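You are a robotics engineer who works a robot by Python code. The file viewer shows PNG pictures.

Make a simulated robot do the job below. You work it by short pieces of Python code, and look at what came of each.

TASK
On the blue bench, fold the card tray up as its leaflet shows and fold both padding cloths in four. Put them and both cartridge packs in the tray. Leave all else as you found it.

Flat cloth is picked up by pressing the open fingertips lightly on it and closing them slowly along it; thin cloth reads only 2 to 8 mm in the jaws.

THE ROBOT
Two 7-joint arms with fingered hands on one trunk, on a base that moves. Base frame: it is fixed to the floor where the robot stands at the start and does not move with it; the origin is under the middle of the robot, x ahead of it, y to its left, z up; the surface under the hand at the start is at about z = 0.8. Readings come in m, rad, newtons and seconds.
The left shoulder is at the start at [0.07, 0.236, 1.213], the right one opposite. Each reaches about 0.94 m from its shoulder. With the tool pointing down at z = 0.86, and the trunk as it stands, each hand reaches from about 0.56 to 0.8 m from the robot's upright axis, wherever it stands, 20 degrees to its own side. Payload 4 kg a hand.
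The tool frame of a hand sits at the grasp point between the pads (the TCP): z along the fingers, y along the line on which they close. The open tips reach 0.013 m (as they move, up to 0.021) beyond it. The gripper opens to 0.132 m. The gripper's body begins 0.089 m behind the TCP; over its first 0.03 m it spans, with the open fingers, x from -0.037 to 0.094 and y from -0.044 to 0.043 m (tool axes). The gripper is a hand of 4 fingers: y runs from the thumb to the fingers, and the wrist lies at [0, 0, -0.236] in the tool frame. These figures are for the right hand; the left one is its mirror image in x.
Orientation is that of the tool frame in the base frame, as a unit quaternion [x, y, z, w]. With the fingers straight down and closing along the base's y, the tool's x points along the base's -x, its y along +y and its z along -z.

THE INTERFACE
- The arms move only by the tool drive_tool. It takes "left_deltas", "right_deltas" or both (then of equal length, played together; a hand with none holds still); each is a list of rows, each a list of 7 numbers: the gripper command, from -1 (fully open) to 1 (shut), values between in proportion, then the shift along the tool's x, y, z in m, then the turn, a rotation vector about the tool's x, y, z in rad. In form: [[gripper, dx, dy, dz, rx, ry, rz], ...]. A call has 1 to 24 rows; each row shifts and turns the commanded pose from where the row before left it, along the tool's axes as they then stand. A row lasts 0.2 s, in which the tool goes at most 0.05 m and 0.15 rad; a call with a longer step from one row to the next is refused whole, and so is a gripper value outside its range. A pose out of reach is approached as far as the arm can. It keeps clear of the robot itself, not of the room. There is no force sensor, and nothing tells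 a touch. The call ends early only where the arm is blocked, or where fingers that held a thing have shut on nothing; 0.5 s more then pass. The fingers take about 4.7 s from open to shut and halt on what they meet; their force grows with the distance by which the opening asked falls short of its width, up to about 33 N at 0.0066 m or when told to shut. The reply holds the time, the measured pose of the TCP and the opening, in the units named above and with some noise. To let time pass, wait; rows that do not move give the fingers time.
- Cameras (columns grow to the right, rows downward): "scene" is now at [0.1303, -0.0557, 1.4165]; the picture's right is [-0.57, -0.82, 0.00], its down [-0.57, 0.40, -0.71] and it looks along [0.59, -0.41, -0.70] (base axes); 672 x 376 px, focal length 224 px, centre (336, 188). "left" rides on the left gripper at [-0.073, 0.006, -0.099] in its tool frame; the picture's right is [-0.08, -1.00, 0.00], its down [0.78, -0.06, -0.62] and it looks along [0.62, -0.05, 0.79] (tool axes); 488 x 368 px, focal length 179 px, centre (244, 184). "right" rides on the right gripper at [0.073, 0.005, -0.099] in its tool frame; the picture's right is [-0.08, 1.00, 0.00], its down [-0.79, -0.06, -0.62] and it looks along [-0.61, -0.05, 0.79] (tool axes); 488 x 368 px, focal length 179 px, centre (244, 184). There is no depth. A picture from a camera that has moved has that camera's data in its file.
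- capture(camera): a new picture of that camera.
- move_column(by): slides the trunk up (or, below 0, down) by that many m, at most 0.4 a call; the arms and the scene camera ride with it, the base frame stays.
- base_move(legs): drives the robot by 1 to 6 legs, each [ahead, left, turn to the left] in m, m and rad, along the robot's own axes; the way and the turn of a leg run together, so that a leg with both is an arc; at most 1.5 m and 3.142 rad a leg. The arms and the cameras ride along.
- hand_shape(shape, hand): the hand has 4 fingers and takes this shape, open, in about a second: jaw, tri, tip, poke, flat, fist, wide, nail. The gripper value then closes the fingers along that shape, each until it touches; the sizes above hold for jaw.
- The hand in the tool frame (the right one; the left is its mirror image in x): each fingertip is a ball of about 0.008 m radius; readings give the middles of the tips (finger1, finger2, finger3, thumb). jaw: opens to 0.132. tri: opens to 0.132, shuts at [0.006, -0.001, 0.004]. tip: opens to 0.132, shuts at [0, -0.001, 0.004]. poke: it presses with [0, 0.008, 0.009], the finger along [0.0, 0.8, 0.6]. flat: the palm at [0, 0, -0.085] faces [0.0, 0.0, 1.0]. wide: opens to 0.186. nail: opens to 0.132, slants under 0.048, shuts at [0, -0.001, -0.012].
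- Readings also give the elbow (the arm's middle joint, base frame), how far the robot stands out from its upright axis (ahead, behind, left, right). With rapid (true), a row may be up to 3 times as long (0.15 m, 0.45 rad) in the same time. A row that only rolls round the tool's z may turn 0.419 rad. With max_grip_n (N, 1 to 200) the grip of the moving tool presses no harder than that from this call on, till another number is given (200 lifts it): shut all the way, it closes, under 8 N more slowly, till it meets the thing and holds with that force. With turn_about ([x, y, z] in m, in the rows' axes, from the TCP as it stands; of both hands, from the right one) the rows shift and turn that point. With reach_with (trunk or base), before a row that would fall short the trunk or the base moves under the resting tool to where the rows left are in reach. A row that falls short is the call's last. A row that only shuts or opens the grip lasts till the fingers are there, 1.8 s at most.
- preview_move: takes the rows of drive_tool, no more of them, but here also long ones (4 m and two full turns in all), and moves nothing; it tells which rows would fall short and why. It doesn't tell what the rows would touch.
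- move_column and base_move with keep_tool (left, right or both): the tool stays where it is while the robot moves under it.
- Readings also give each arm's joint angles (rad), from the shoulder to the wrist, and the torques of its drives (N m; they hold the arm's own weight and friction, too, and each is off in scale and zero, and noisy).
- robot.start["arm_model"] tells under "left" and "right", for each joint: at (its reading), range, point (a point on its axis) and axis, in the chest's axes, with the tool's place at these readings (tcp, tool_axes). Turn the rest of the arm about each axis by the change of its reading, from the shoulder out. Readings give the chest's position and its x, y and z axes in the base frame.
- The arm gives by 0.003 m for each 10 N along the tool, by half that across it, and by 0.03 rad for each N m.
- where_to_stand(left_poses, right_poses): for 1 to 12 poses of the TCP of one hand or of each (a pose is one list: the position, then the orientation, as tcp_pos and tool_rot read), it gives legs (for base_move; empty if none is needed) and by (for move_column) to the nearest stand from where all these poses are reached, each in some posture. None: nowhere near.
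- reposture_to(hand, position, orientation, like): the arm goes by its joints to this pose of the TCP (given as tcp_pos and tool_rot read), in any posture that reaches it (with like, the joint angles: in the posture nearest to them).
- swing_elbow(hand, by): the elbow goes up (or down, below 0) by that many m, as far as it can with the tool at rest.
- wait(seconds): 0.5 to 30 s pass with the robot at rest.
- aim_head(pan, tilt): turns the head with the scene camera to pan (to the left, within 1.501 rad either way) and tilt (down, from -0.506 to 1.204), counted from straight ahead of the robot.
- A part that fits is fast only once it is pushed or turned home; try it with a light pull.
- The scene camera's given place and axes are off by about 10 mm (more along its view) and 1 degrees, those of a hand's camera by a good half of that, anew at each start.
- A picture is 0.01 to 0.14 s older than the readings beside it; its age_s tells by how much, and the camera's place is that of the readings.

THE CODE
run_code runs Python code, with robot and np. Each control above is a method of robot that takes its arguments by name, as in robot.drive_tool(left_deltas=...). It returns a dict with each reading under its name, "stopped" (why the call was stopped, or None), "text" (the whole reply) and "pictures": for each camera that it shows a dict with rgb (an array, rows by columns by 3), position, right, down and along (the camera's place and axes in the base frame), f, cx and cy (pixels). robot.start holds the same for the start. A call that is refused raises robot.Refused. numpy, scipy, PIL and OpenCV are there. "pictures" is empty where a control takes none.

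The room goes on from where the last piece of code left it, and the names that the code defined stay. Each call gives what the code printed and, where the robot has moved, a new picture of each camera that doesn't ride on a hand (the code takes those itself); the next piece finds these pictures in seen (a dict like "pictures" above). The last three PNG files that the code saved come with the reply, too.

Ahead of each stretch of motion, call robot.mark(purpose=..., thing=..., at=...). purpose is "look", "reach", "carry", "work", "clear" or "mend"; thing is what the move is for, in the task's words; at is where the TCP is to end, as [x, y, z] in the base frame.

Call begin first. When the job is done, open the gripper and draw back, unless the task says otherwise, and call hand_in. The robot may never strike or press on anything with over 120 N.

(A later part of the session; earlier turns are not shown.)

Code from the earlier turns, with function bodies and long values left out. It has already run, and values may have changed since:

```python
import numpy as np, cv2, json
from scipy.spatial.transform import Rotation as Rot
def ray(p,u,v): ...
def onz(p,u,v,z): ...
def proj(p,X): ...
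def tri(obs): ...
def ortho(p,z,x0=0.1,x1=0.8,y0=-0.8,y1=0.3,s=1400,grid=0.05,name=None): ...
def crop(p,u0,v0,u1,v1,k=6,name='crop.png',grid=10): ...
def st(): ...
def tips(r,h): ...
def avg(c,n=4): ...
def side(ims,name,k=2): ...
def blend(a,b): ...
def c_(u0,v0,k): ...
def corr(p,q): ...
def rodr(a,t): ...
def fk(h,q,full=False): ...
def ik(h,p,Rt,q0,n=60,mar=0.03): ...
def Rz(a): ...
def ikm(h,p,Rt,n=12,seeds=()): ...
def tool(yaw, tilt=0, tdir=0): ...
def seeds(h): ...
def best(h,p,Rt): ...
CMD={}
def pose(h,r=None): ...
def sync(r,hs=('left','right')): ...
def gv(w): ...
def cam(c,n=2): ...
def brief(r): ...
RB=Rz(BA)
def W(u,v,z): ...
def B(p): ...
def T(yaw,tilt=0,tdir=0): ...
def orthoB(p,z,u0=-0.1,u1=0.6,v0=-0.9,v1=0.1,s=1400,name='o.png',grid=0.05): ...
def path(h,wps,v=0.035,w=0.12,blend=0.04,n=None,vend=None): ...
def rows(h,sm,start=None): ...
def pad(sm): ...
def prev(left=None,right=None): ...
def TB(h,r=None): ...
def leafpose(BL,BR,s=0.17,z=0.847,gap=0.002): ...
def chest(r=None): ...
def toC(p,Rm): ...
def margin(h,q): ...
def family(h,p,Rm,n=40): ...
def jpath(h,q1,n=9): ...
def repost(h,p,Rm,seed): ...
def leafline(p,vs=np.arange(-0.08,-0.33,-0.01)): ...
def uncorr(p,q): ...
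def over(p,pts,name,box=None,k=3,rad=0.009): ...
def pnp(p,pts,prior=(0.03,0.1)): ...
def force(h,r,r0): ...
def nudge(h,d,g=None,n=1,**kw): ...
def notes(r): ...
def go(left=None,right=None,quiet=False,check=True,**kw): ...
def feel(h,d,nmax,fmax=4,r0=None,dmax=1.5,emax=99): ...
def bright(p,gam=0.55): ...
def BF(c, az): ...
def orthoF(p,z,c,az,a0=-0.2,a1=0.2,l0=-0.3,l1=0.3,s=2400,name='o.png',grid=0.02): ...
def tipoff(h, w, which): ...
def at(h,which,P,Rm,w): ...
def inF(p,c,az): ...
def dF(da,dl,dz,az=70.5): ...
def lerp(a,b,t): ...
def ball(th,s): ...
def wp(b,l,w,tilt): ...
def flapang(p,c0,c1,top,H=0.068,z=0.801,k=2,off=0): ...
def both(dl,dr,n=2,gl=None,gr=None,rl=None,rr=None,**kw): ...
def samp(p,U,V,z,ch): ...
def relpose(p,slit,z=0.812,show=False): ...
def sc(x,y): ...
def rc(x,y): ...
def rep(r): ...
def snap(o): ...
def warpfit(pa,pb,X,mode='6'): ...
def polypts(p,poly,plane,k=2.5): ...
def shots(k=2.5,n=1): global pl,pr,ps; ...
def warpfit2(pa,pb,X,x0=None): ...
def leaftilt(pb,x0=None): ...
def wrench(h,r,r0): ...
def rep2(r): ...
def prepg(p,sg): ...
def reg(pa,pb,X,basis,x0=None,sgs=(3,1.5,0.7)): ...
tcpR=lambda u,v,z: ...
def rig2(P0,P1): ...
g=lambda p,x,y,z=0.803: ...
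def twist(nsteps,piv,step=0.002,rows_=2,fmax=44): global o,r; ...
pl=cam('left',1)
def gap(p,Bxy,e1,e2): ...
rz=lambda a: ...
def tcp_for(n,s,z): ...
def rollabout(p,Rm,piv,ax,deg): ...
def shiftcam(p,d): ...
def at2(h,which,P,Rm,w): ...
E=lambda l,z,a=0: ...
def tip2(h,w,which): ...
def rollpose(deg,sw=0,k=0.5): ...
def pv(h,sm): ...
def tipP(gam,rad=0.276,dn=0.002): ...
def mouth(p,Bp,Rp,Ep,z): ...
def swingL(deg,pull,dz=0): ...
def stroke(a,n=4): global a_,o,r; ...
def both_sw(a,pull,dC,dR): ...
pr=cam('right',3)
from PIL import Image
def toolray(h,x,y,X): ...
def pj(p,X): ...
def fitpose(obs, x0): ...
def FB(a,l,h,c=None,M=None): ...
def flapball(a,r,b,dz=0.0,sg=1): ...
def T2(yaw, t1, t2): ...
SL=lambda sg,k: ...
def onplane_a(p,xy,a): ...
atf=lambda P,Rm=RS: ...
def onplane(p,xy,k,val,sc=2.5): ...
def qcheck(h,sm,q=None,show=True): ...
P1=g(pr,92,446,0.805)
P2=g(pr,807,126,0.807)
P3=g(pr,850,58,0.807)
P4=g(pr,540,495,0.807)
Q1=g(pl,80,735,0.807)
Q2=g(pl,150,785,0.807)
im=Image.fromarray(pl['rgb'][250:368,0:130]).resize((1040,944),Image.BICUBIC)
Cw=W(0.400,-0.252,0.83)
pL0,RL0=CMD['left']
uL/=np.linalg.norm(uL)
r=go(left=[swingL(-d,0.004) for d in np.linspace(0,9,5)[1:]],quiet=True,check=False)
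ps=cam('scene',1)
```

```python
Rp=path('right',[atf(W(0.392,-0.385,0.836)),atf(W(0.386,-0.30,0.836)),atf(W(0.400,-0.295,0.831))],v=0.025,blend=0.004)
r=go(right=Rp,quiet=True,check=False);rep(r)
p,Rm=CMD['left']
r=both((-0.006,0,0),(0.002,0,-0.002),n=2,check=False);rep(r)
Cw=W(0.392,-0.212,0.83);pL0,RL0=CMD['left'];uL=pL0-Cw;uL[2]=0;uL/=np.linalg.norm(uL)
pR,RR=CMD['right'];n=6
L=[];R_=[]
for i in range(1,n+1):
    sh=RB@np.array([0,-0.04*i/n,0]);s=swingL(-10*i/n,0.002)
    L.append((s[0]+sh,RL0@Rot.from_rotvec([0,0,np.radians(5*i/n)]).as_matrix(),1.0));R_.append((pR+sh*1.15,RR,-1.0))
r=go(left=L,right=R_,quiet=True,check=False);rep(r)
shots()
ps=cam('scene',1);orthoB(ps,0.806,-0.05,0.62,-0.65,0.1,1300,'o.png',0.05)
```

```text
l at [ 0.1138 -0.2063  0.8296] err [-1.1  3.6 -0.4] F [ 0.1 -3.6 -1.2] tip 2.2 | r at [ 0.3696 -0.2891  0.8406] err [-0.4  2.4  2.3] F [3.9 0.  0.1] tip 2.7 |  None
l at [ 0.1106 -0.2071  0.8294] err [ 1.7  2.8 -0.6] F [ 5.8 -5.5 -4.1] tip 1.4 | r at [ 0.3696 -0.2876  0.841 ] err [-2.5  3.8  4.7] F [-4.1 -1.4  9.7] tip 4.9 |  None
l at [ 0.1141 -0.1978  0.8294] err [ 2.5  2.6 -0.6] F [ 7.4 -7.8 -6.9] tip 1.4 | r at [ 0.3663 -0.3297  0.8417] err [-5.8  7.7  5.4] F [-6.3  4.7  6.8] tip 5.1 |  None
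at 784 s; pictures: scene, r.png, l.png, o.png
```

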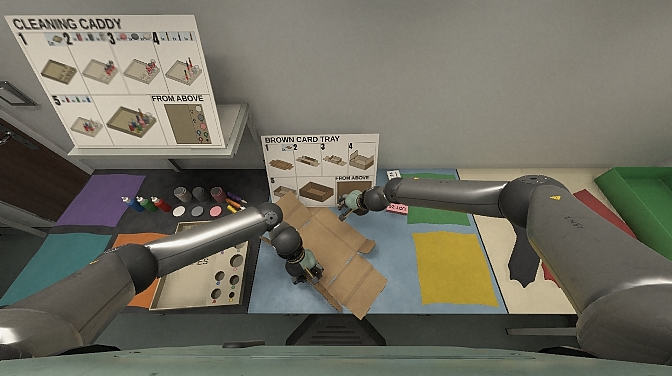

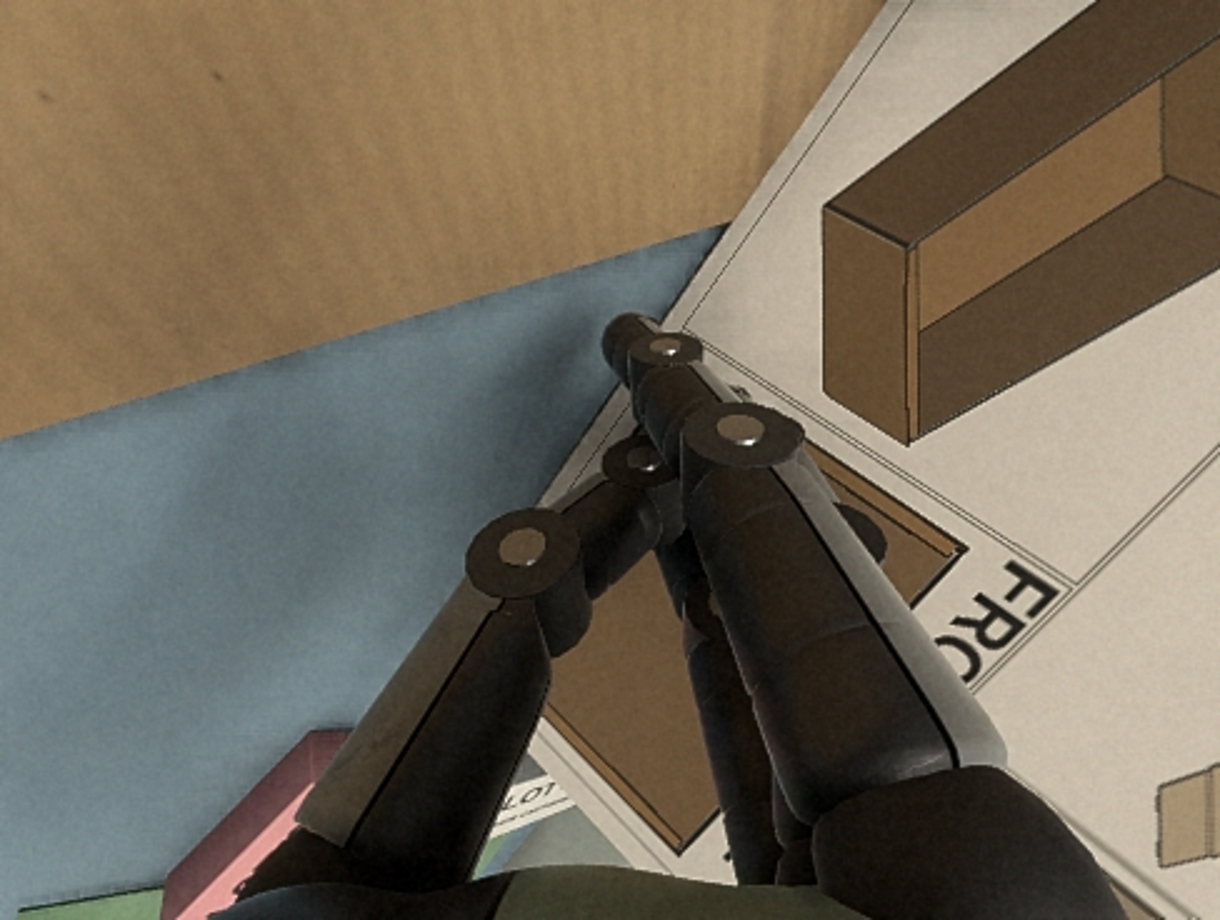

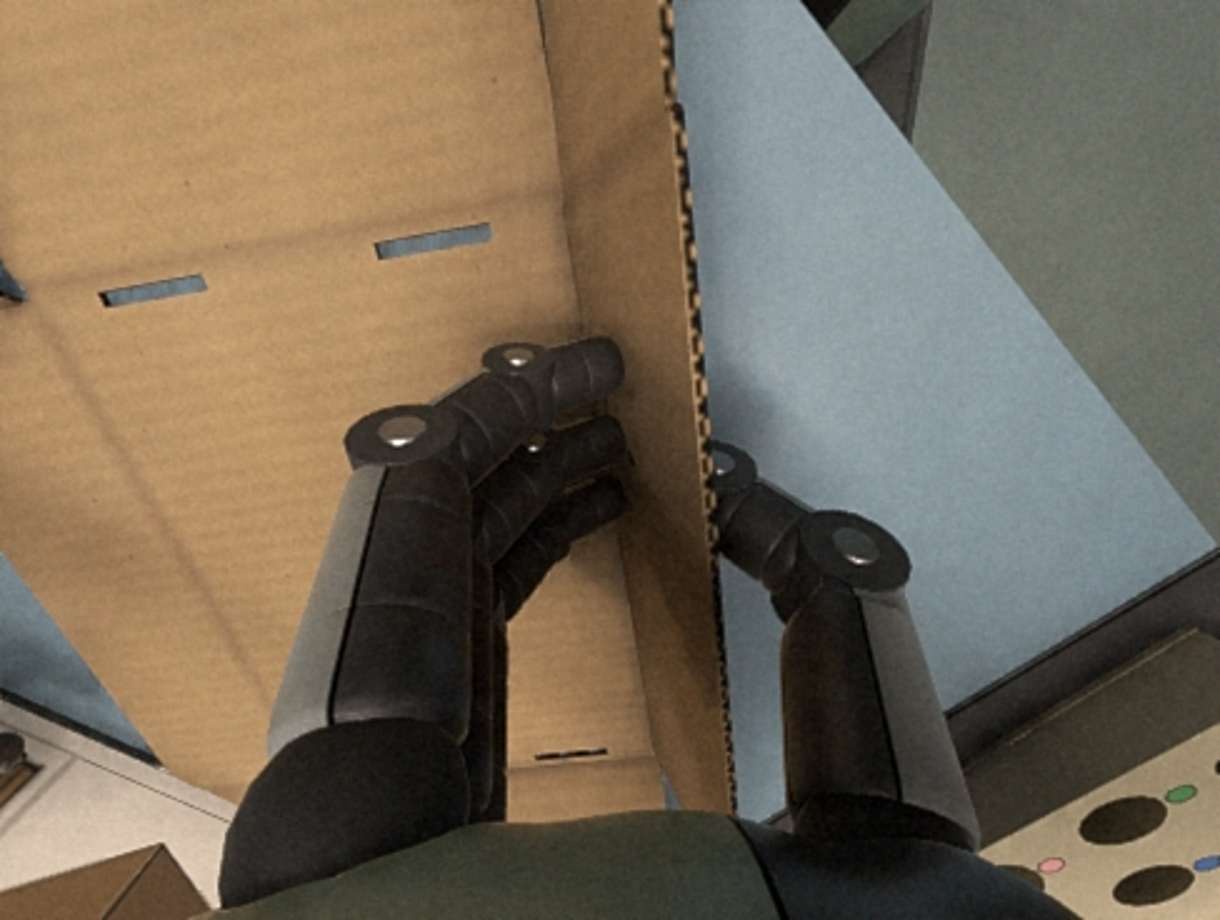

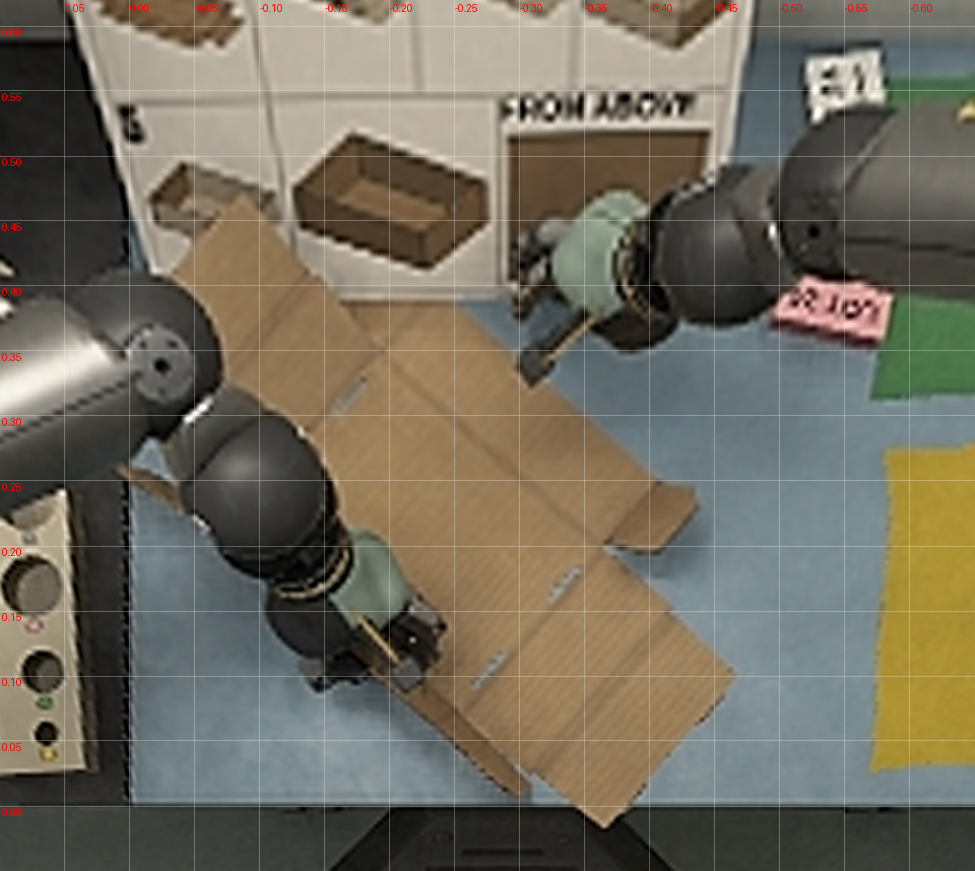

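```python
Cw=W(0.390,-0.236,0.83);pL0,RL0=CMD['left'];uL=pL0-Cw;uL[2]=0;uL/=np.linalg.norm(uL)
pR,RR=CMD['right'];n=10
L=[];R_=[]
for i in range(1,n+1):
    sh=RB@np.array([0.004*i/n,-0.016*i/n,0]);s=swingL(-18*i/n,0.002)
    L.append((s[0]+sh,RL0@Rot.from_rotvec([0,0,np.radians(15*i/n)]).as_matrix(),1.0));R_.append((pR+sh*1.4+[0,0,-0.002*i/n],RR,-1.0))
r=go(left=L[:5],right=R_[:5],quiet=True,check=False);rep(r)
if np.linalg.norm(pose('left')[0]-CMD['left'][0])<0.012:
    r=go(left=L[5:],right=R_[5:],quiet=True,check=False);rep(r)
shots()
ps=cam('scene',1);orthoB(ps,0.806,-0.1,0.62,-0.65,0.1,1300,'o.png',0.05)
```

```text
l at [ 0.123  -0.1624  0.829 ] err [ 2.3  2.3 -1. ] F [  7.9 -10.6  -8.2] tip 1.4 | r at [ 0.3707 -0.3414  0.8401] err [-4.1  7.3  4.8] F [-6.4  4.8  8. ] tip 1.6 |  None
l at [ 0.1359 -0.1305  0.829 ] err [-2.5  0.8 -1. ] F [ -0.2 -12.   -7.2] tip 2.5 | r at [ 0.3725 -0.3518  0.8398] err [-5.1  8.   5.5] F [-6.6  5.4  9.2] tip 3.8 |  None
at 790 s; pictures: scene, r.png, l.png, o.png
```

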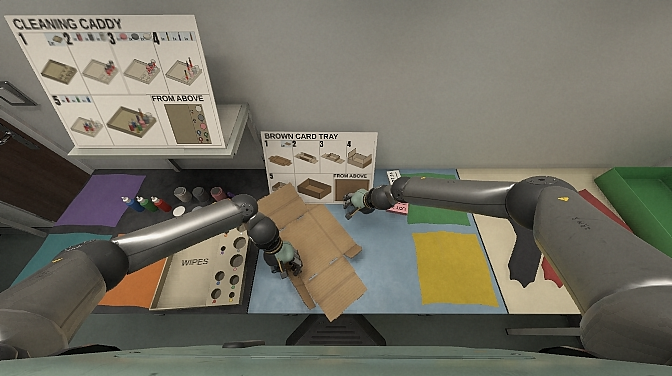

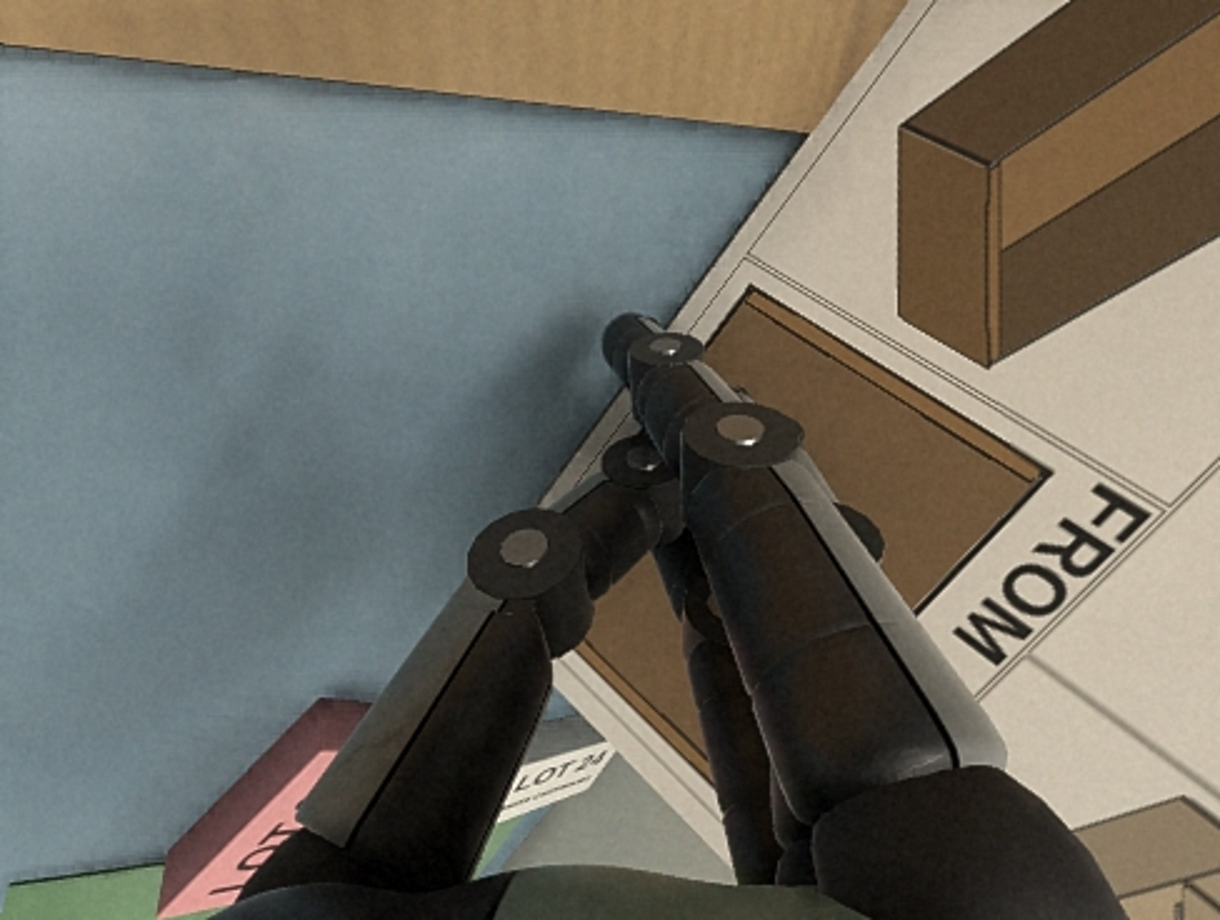

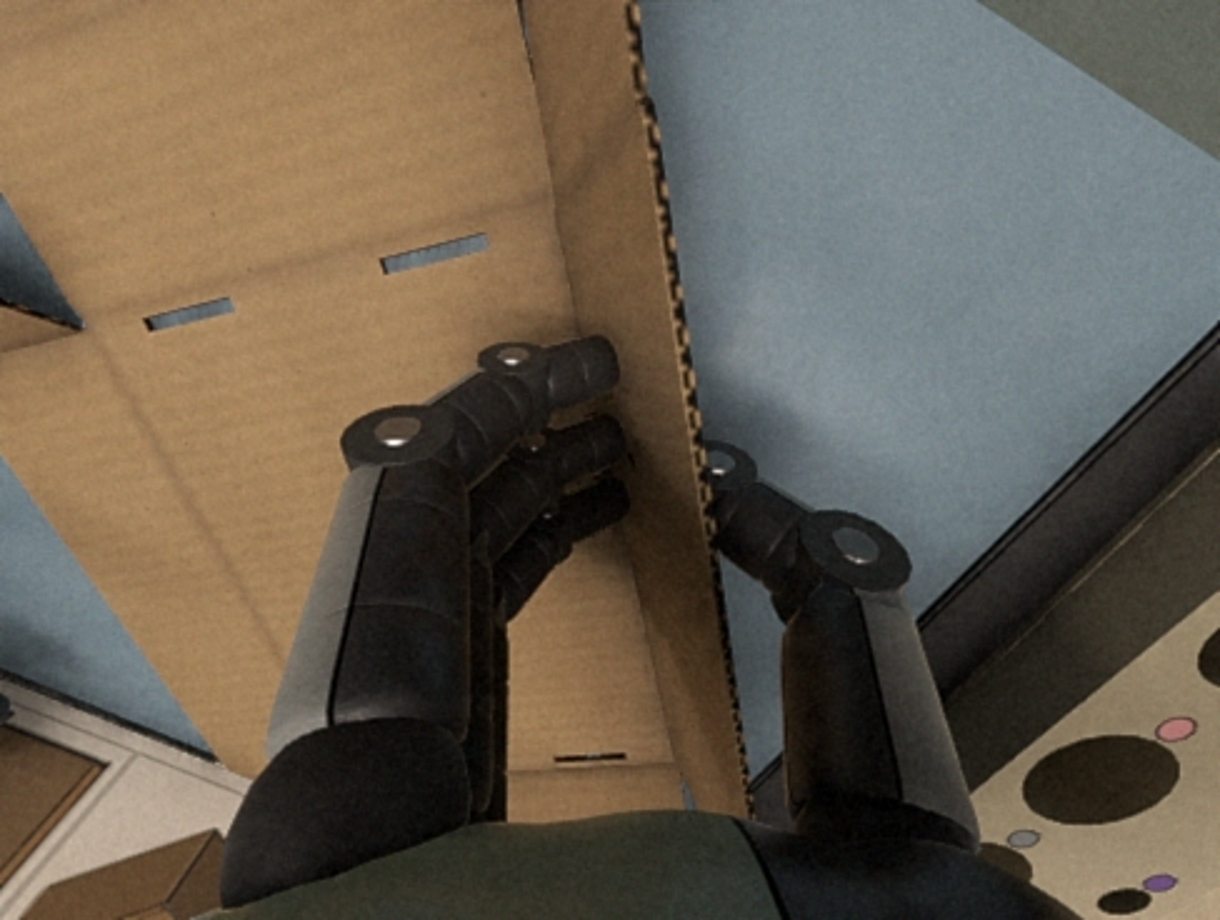

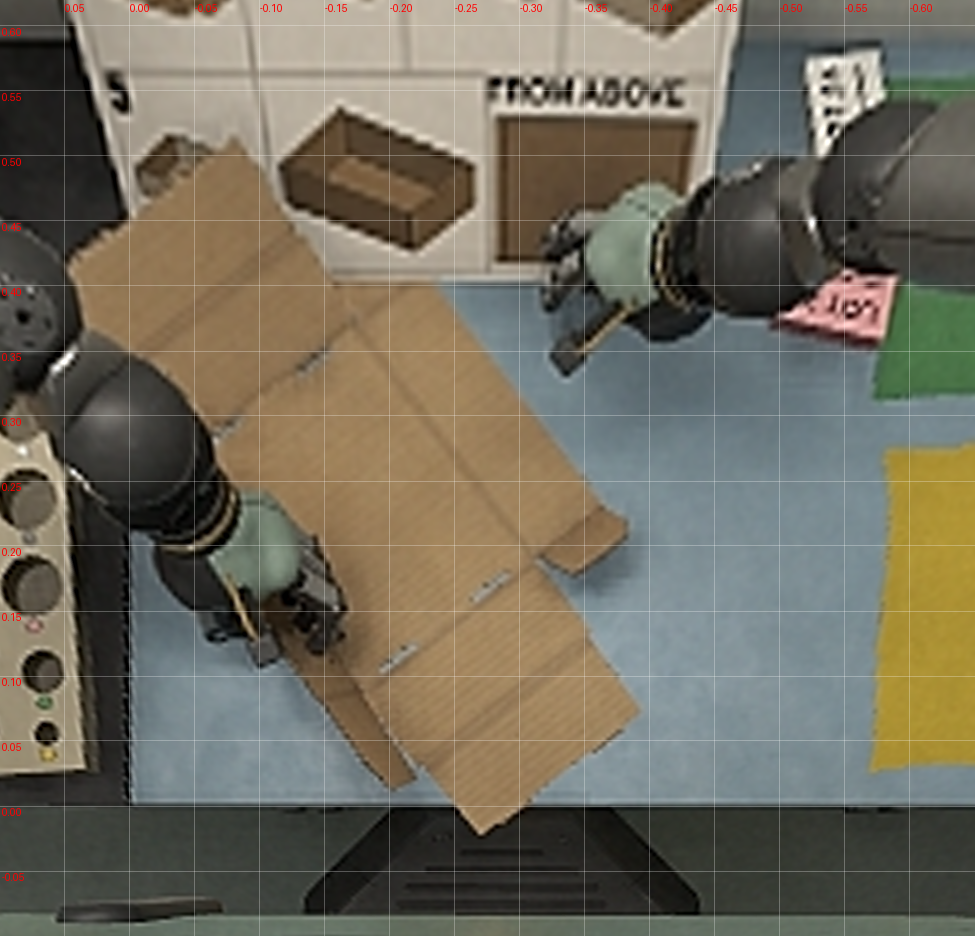

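```python
obs=[(pl,2.5,xy,m) for xy,m in [((147,324),SL(-1,0)),((232,305),SL(-1,1)),((383,265),SL(-1,2)),((486,241),SL(-1,3)),((555,760),SL(1,2)),((625,756),SL(1,3)),((83,328),(0.0875,-0.114,0)),((215,755),(0.1555,0.097,0))]]
x,Mb=fitpose(obs,[0.2,-0.2,0.81,37,0,0]);c3=x[:3].copy()
for m in [(0.1555,0.114,0),(0.1555,-0.114,0),(0.0875,-0.114,0),(-0.0875,0.114,0)]:print(m,np.round(c3+Mb@np.array(m),3))
az=x[3];F=BF(c3[:2],az)
p,Rm=CMD['left']
RE=T(az-180)
Lp=path('left',[(p+[0,0,0.004],Rm,gv(0.016)),(p+RB@np.array([0,-0.01,0.065]),T(-70,8,-150),gv(0.03)),(F(0.06,-0.12,0.91),T(-125),gv(0.05)),(F(0.121,-0.143,0.885),RE,gv(0.055)),(F(0.121,-0.132,0.835),RE,gv(0.045))],v=0.035,w=0.14,blend=0.015)
e,q=qcheck('left',Lp)
def rollpose(rho,tilt,h=0.026,rad=0.229,a=0.121,z0=0.806,Fr=None):
    Fr=Fr or F;t=np.radians(rho)
    return (Fr(a,0.114-rad*np.cos(t)+h*np.sin(t),z0+rad*np.sin(t)+h*np.cos(t)),T(az-180,tilt,az-180),1.0)
qcheck('left',[rollpose(t,0.5*t) for t in range(0,75,5)],q)
print(B(rollpose(60,30)[0]))
```

```text
[ 0.2291 -0.1759  0.8058 37.8802 -0.4003  0.616 ] rms 1.24
(0.1555, 0.114, 0) [ 0.415 -0.229  0.808]
(0.1555, -0.114, 0) [ 0.235 -0.369  0.806]
(0.0875, -0.114, 0) [ 0.193 -0.315  0.805]
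(-0.0875, 0.114, 0) [ 0.265 -0.037  0.806]
maxerr 0.0001 at 0, min margin 0.03, qend [ 0.94 -0.03 -1.73  1.15 -1.17 -0.51  0.22]
maxerr 0.0002 at 14, min margin 0.03, qend [ 1.42 -0.03 -2.11  0.5  -1.4   0.96 -0.42]
[ 0.3208 -0.2579  1.0173]
at 790 s; pictures: none, as the robot has not moved
```

```python
pR,RR=CMD['right']
Rp=[(pR+RB@np.array([0.004,0.002,-0.003])*k,RR,-1.0) for k in (0.5,1)]
robot.mark(purpose='mend',thing='card tray blank: take the far ear to lever the caught wall out',at=list(map(float,Lp[-1][0])))
r=go(left=Lp,right=Rp);rl0=r;rep(r);shots()
ps=cam('scene',1);orthoB(ps,0.806,-0.1,0.62,-0.65,0.1,1300,'o.png',0.05)
```

```text
t 794.4 stopped None
left [ 0.3672 -0.1696  0.8298] err mm [-2.7  2.9 -5.2] rot [0.007 0.024 0.002] w 0.0439 q [ 1.08 -0.08 -1.98  1.19 -1.06 -0.3   0.38] tau [12.95, -3.17, 3.26, 4.7, -0.11, -0.15, 0.02]
right [ 0.5457 -0.2051  0.8329] err mm [-3.3  2.3  1.6] rot [-0.    -0.004  0.001] w 0.0 q [ 1.    0.48 -1.84  1.29 -0.35 -0.28  1.37] tau [22.61, 3.25, 9.64, -0.52, 2.62, -0.99, -0.03]
l at [ 0.1961 -0.35    0.8298] err [-3.1  2.4 -5.2] F [0. 0. 0.] tip 0.0 | r at [ 0.378  -0.3561  0.8329] err [-3.6  1.8  1.6] F [-3.   0.5  0.4] tip 4.5 |  None
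at 796 s; pictures: scene, r.png, l.png, o.png
```

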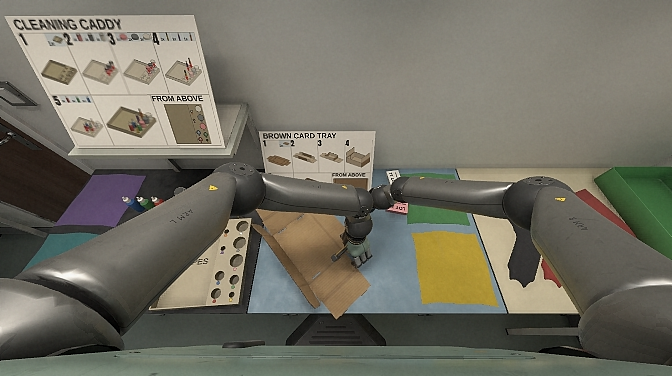

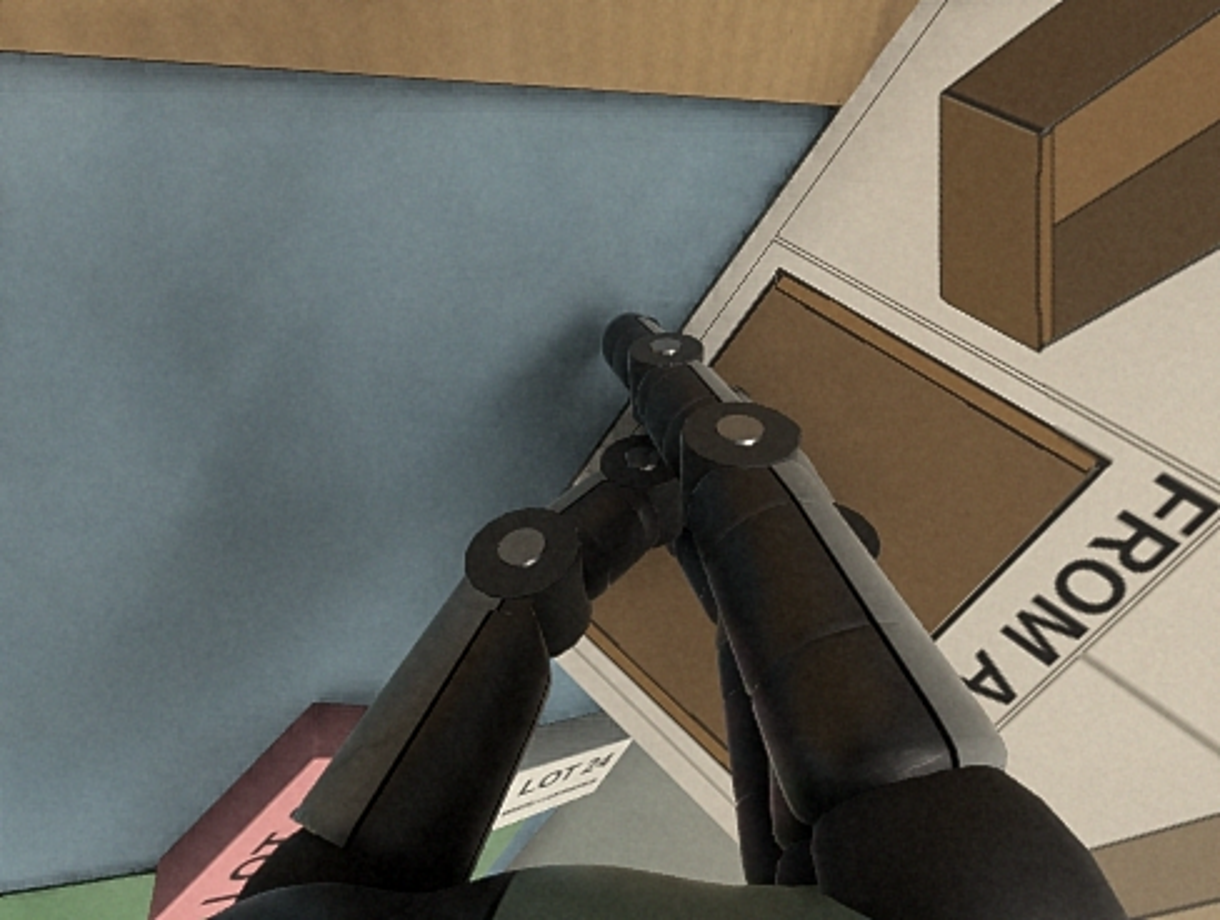

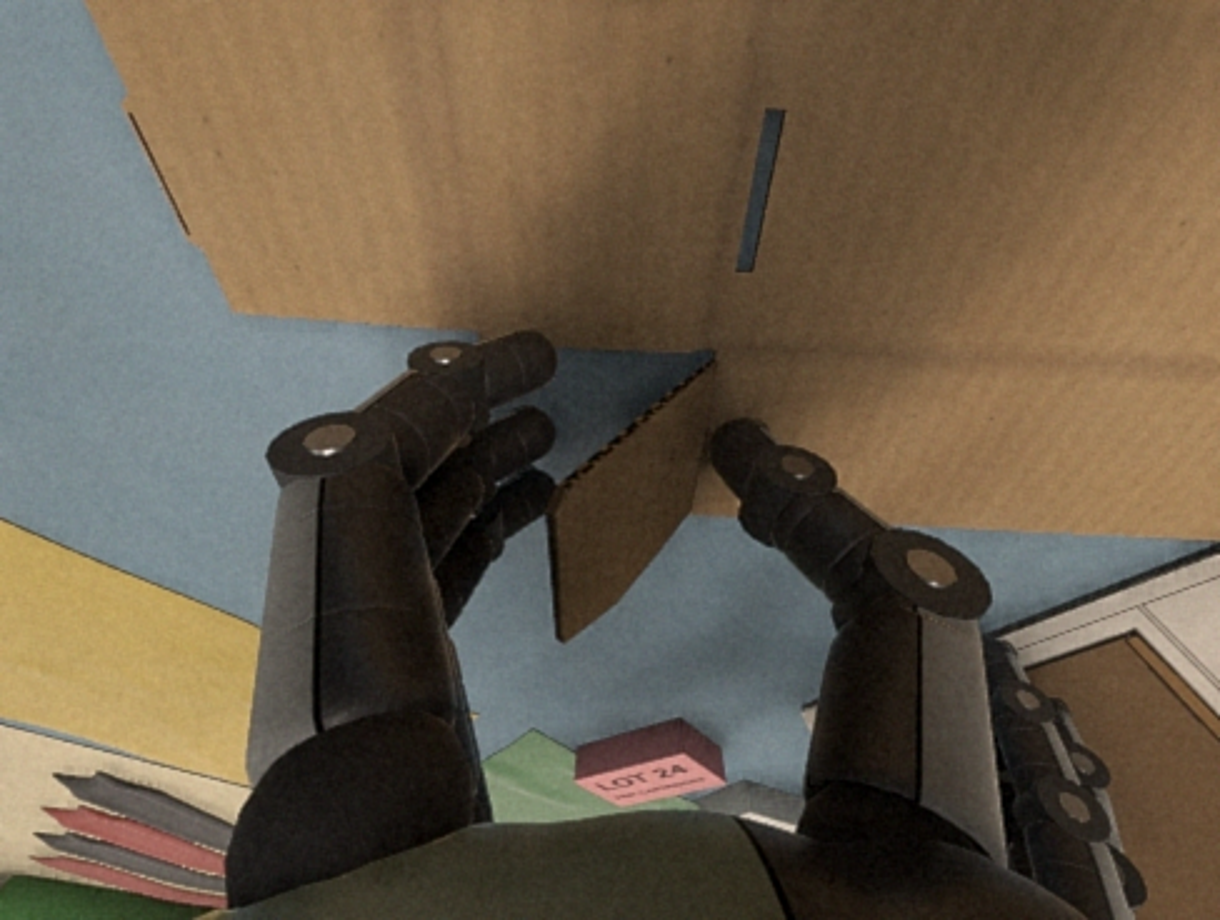

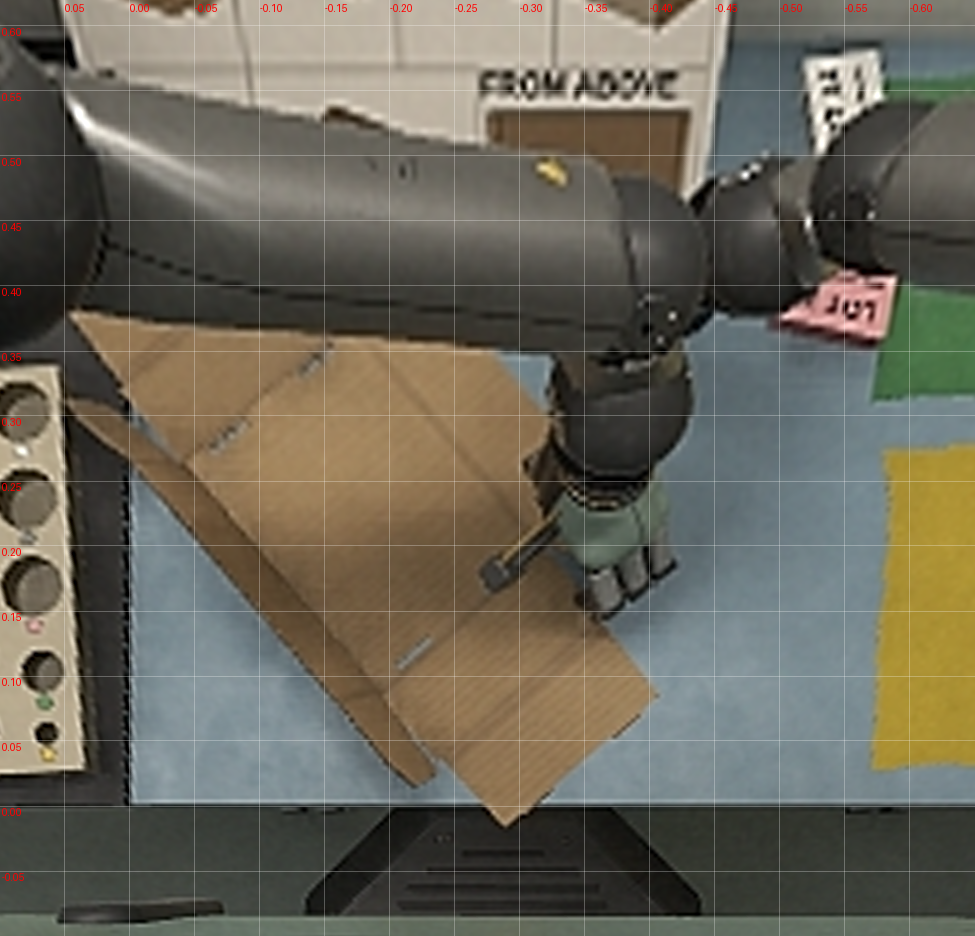

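```python
E0=g(pl,715,352,0.809);E1=g(pl,693,512,0.809);E2=g(pl,1219,541,0.811);print(E0,E1,E2,np.linalg.norm(E2-E1))
az=np.degrees(np.arctan2(*(E2-E1)[1::-1]));print(az)
lh=np.array([np.cos(np.radians(az)),np.sin(np.radians(az)),0]);ah=np.array([lh[1],-lh[0],0])
cB=((E0+E1)/2-0.1215*ah+0.114*lh)[:2];F=BF(cB,az);print(cB,B(F(0.1555,0.114,0.81)))
off=RB@np.array([0.003,-0.0025,0.004])
Lp=path('left',[(F(0.119,-0.119,0.829)+off,T(az-180),0.85),(F(0.119,-0.117,0.829)+off,T(az-180),1.0)],n=8)
r=go(left=Lp,quiet=True,check=False);rl0=r;rep(r)
for i in range(4):
    r=nudge('right',(0.0035,0,-0.0025),check=False);o=rep(r)
    e=RB.T@(pose('right')[0]-CMD['right'][0])
    if np.linalg.norm(e)>0.0135:break
shots()
```

```text
[ 0.1991 -0.3181  0.809 ] [ 0.241  -0.3647  0.809 ] [ 0.3883 -0.244   0.811 ] 0.190481838641476
39.34617026483645
[ 0.2312 -0.1752] [ 0.4179 -0.2232  0.81  ]
l at [ 0.216  -0.341   0.8272] err [-3.2  2.9 -5.8] F [0. 0. 0.] tip 0.0 | r at [ 0.3782 -0.3552  0.8352] err [-3.5  2.6  3.9] F [-4.3  0.7  5.8] tip 1.0 |  None
l at [ 0.2157 -0.3415  0.8274] err [-3.5  2.4 -5.6] F [ 1.  -0.8  0.3] tip 3.0 | r at [ 0.3792 -0.3541  0.8353] err [-6.   3.8  6.5] F [-10.3  -0.7  13.8] tip 1.7 |  None
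l at [ 0.2152 -0.3415  0.8277] err [-4.   2.4 -5.3] F [ 1.7 -1.  -0.4] tip 3.0 | r at [ 0.3804 -0.3525  0.8356] err [-8.3  5.3  9.3] F [-14.7   0.3  18.5] tip 3.7 |  None
at 804 s; pictures: scene, r.png, l.png
```

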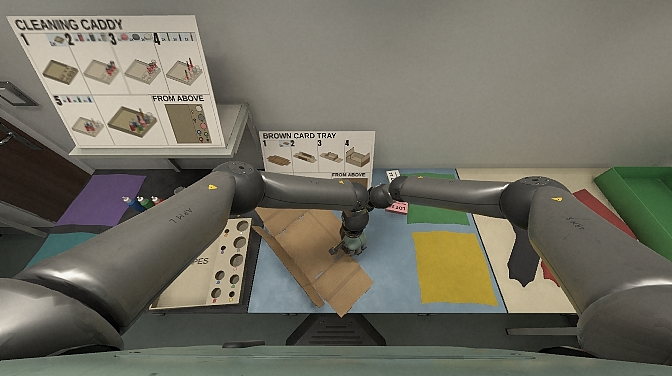

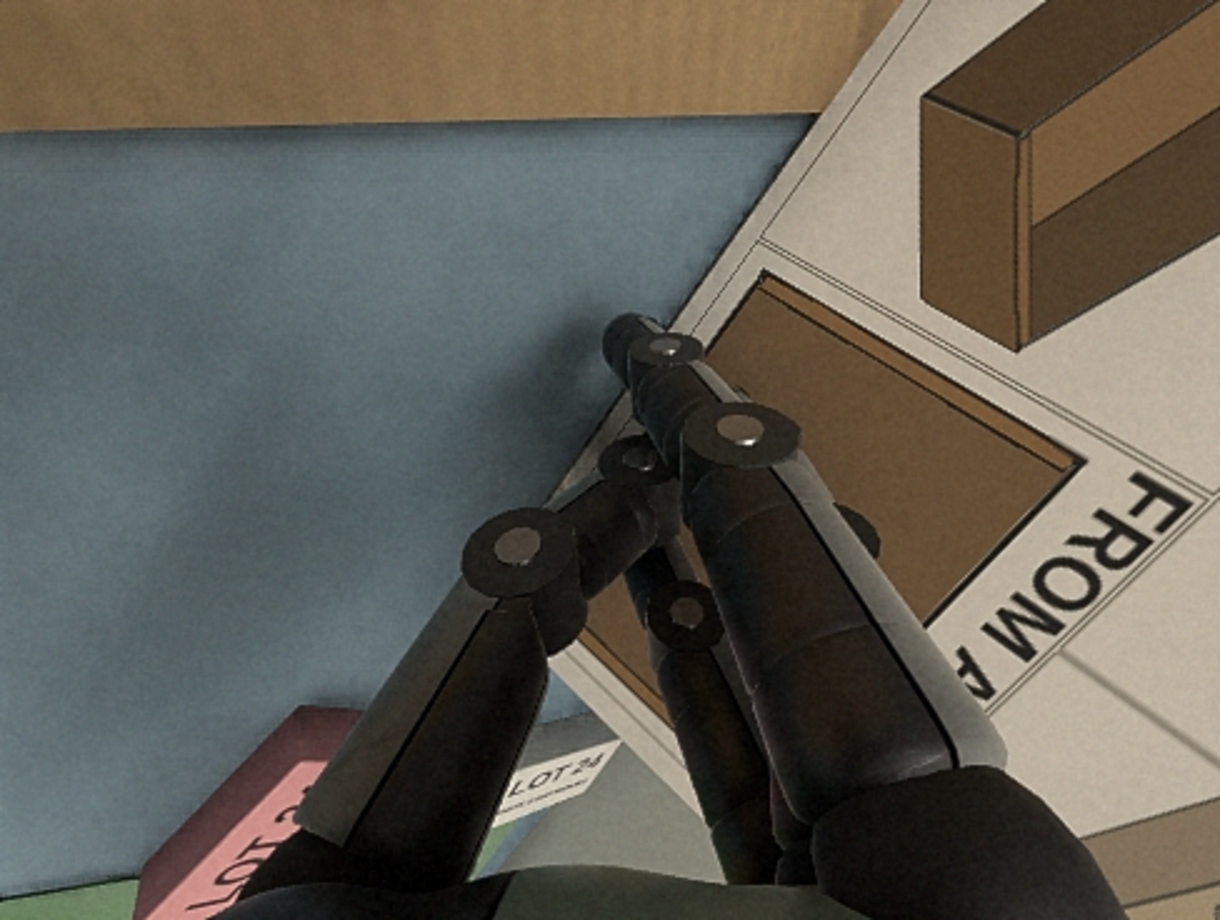

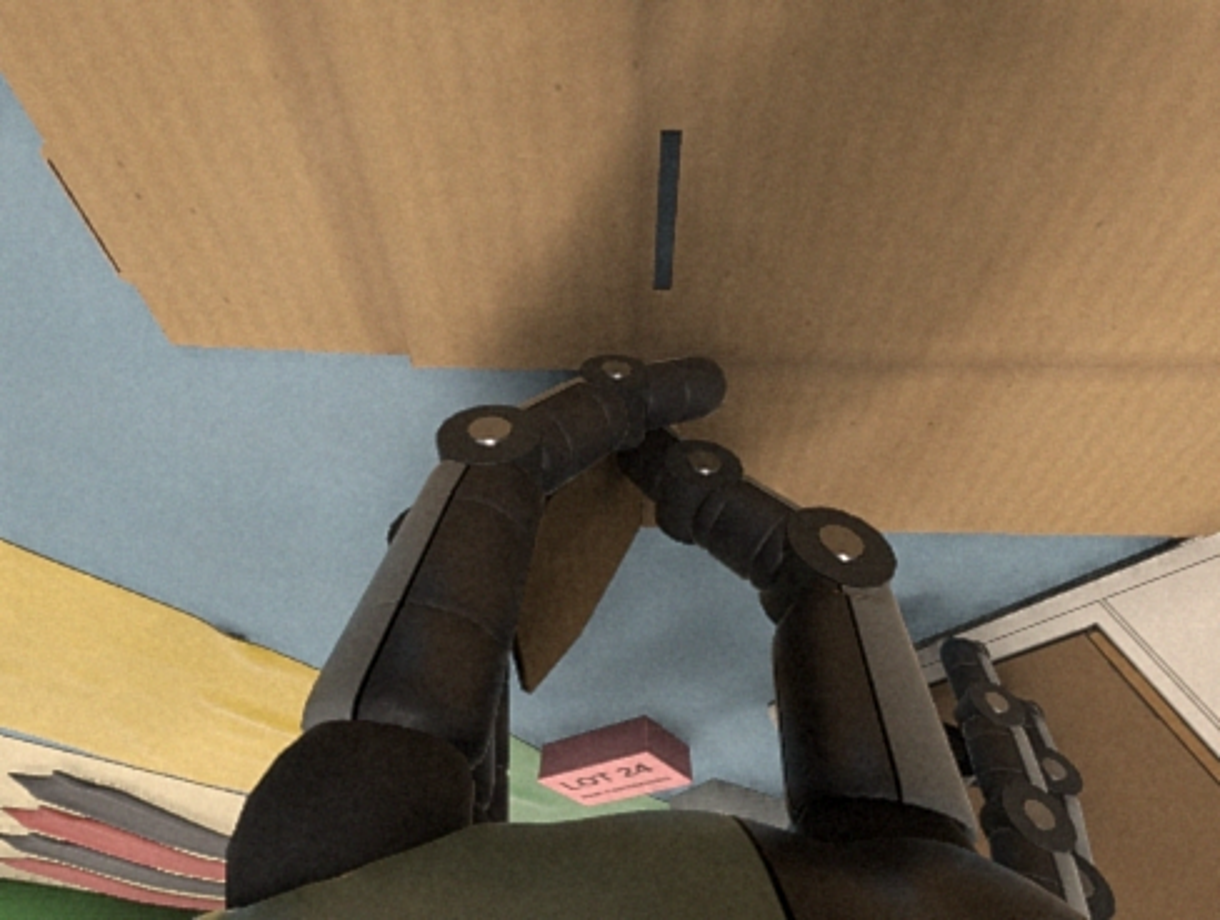

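```python
p,Rm=CMD['left'];d=RB@(0.012*ah-0.002*lh)+[0,0,-0.001]
r=go(left=[(p,Rm,gv(0.024)),(p+d/2,Rm,gv(0.024)),(p+d,Rm,gv(0.02)),(p+d,Rm,1.0)],quiet=True,check=False);rl0=r;rep(r)
print(r['left_fingertips'],r['left_gripper_width']);shots()
```

```text
l at [ 0.221  -0.3516  0.8272] err [-4.2  2.9 -4.8] F [0. 0. 0.] tip 0.0 | r at [ 0.3789 -0.3533  0.8348] err [-9.8  4.5  8.5] F [-17.9  -1.9  19.2] tip 0.8 |  None
[[-0.0233, 0.0081, 0.0043], [0.0005, 0.007, 0.0052], [0.0229, 0.0052, 0.0057], [0.0011, -0.008, 0.0028]] 0.0
at 810 s; pictures: scene, r.png, l.png
```

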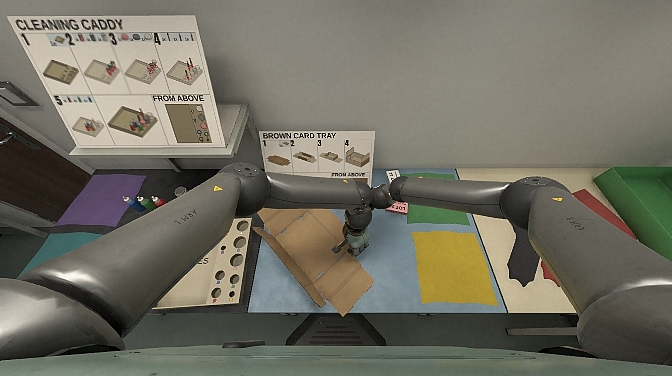

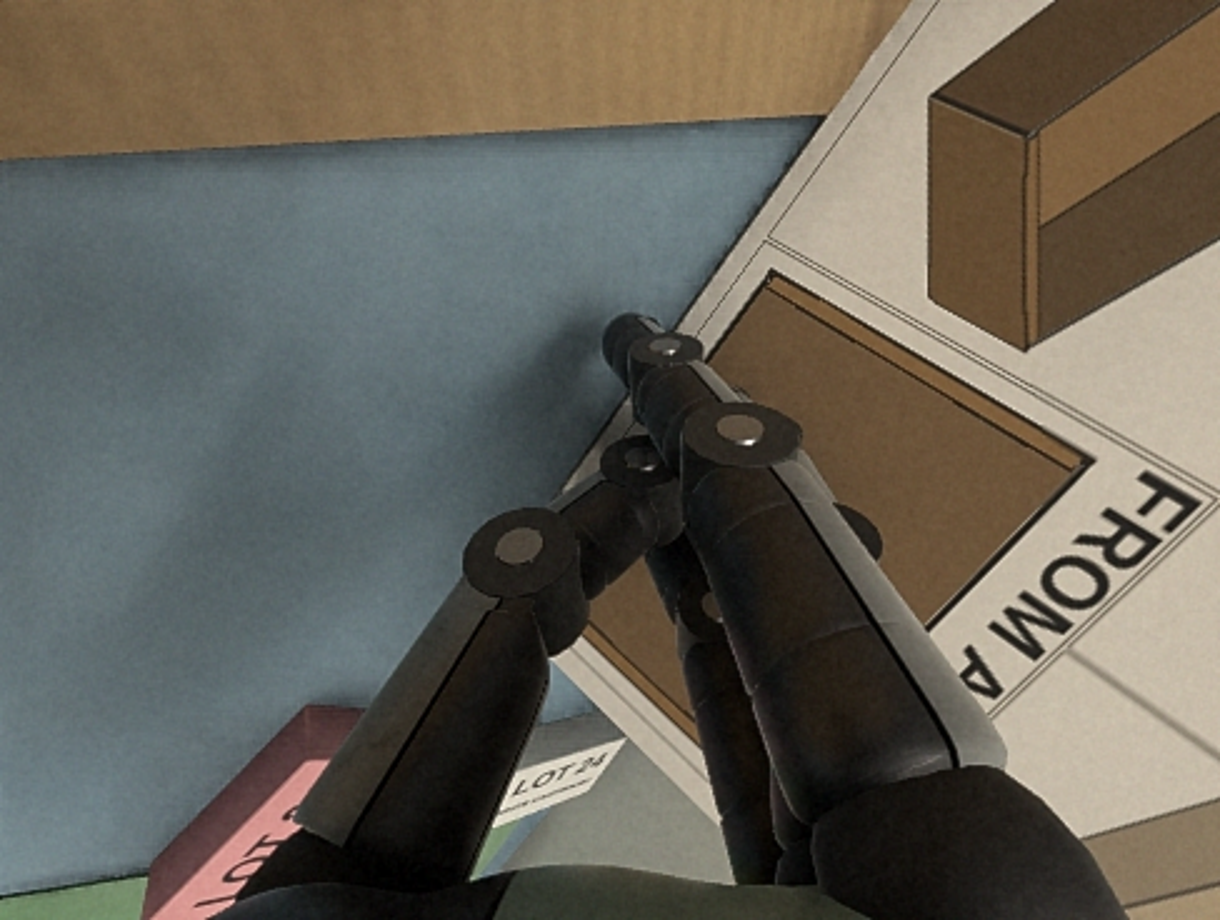

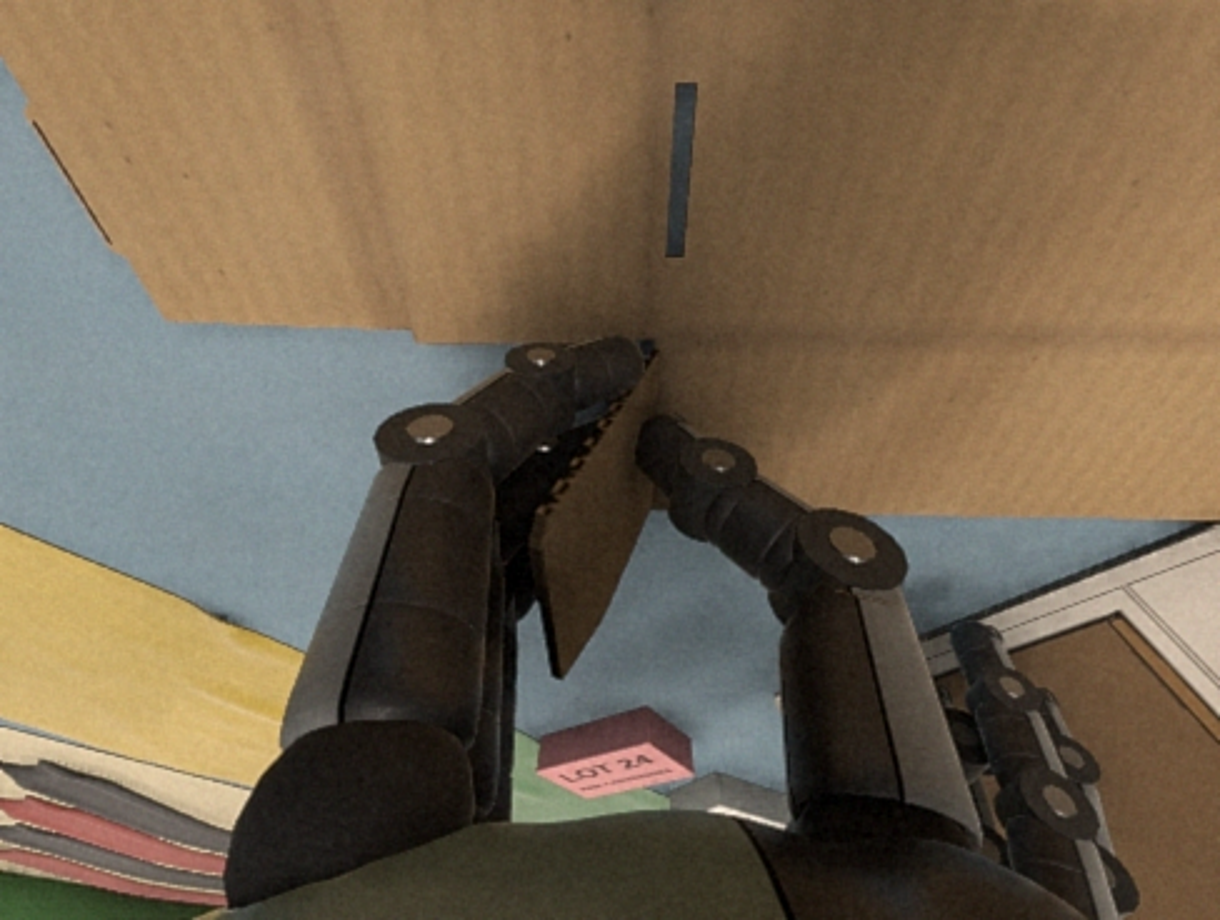

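```python
az=41.5;lh=np.array([np.cos(np.radians(az)),np.sin(np.radians(az)),0]);ah=np.array([lh[1],-lh[0],0])
Cw=W(0.421,-0.226,0.812);pL0,RL0=CMD['left'];axr=RB@(-ah)
if (rollabout(pL0,RL0,Cw,axr,5)[0]-pL0)[2]<0: axr=-axr
def rollL(rho,inw=0.004,k=0.3):
    p=rollabout(pL0+RB@lh*inw,RL0,Cw,axr,rho)[0];return p,rollabout(pL0,RL0,Cw,axr,k*rho)[1],1.0
qcheck('left',[rollL(t) for t in range(0,75,5)])
robot.mark(purpose='mend',thing='card tray blank: lever the caught wall out of the leaflet foot',at=list(map(float,rollL(20)[0])))
rho=0
for i in range(5):
    r=go(left=[rollL(rho+2),rollL(rho+4)],quiet=True,check=False);rho+=4;print(rho,end=' ');o=rep(r)
    if np.linalg.norm(pose('left')[0]-CMD['left'][0])>0.018 or np.linalg.norm(pose('right')[0]-CMD['right'][0])>0.023:break
shots()
```

```text
maxerr 0.0002 at 14, min margin 0.15, qend [ 1.43  0.2  -1.78  1.01 -1.31  0.38 -0.07]
4 l at [ 0.2242 -0.3491  0.8399] err [-5.4  1.4 -7.9] F [-1.5 -3.8 -8.5] tip 2.0 | r at [ 0.3789 -0.3529  0.838 ] err [-9.7  5.  11.7] F [-19.4  -1.7  24.6] tip 1.8 |  None
8 l at [ 0.2248 -0.3448  0.8554] err [-7.1  3.7 -8.1] F [-4.9 -0.9 -8.8] tip 11.7 | r at [ 0.3789 -0.3526  0.839 ] err [-9.7  5.3 12.7] F [-19.7  -1.8  26.6] tip 1.2 |  None
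12 l at [ 0.2281 -0.3442  0.8703] err [-7.   1.5 -8.6] F [ -3.5  -4.9 -12.3] tip 9.4 | r at [ 0.3791 -0.3507  0.8426] err [-9.5  7.1 16.3] F [-21.    0.6  32.6] tip 2.4 |  None
16 l at [ 0.2314 -0.3422  0.8838] err [ -7.5   0.1 -10.2] F [ -4.1  -6.4 -16. ] tip 18.9 | r at [ 0.378  -0.3502  0.8461] err [-10.6   7.7  19.8] F [-24.1   0.3  38.6] tip 2.8 |  None
at 814 s; pictures: scene, r.png, l.png
```

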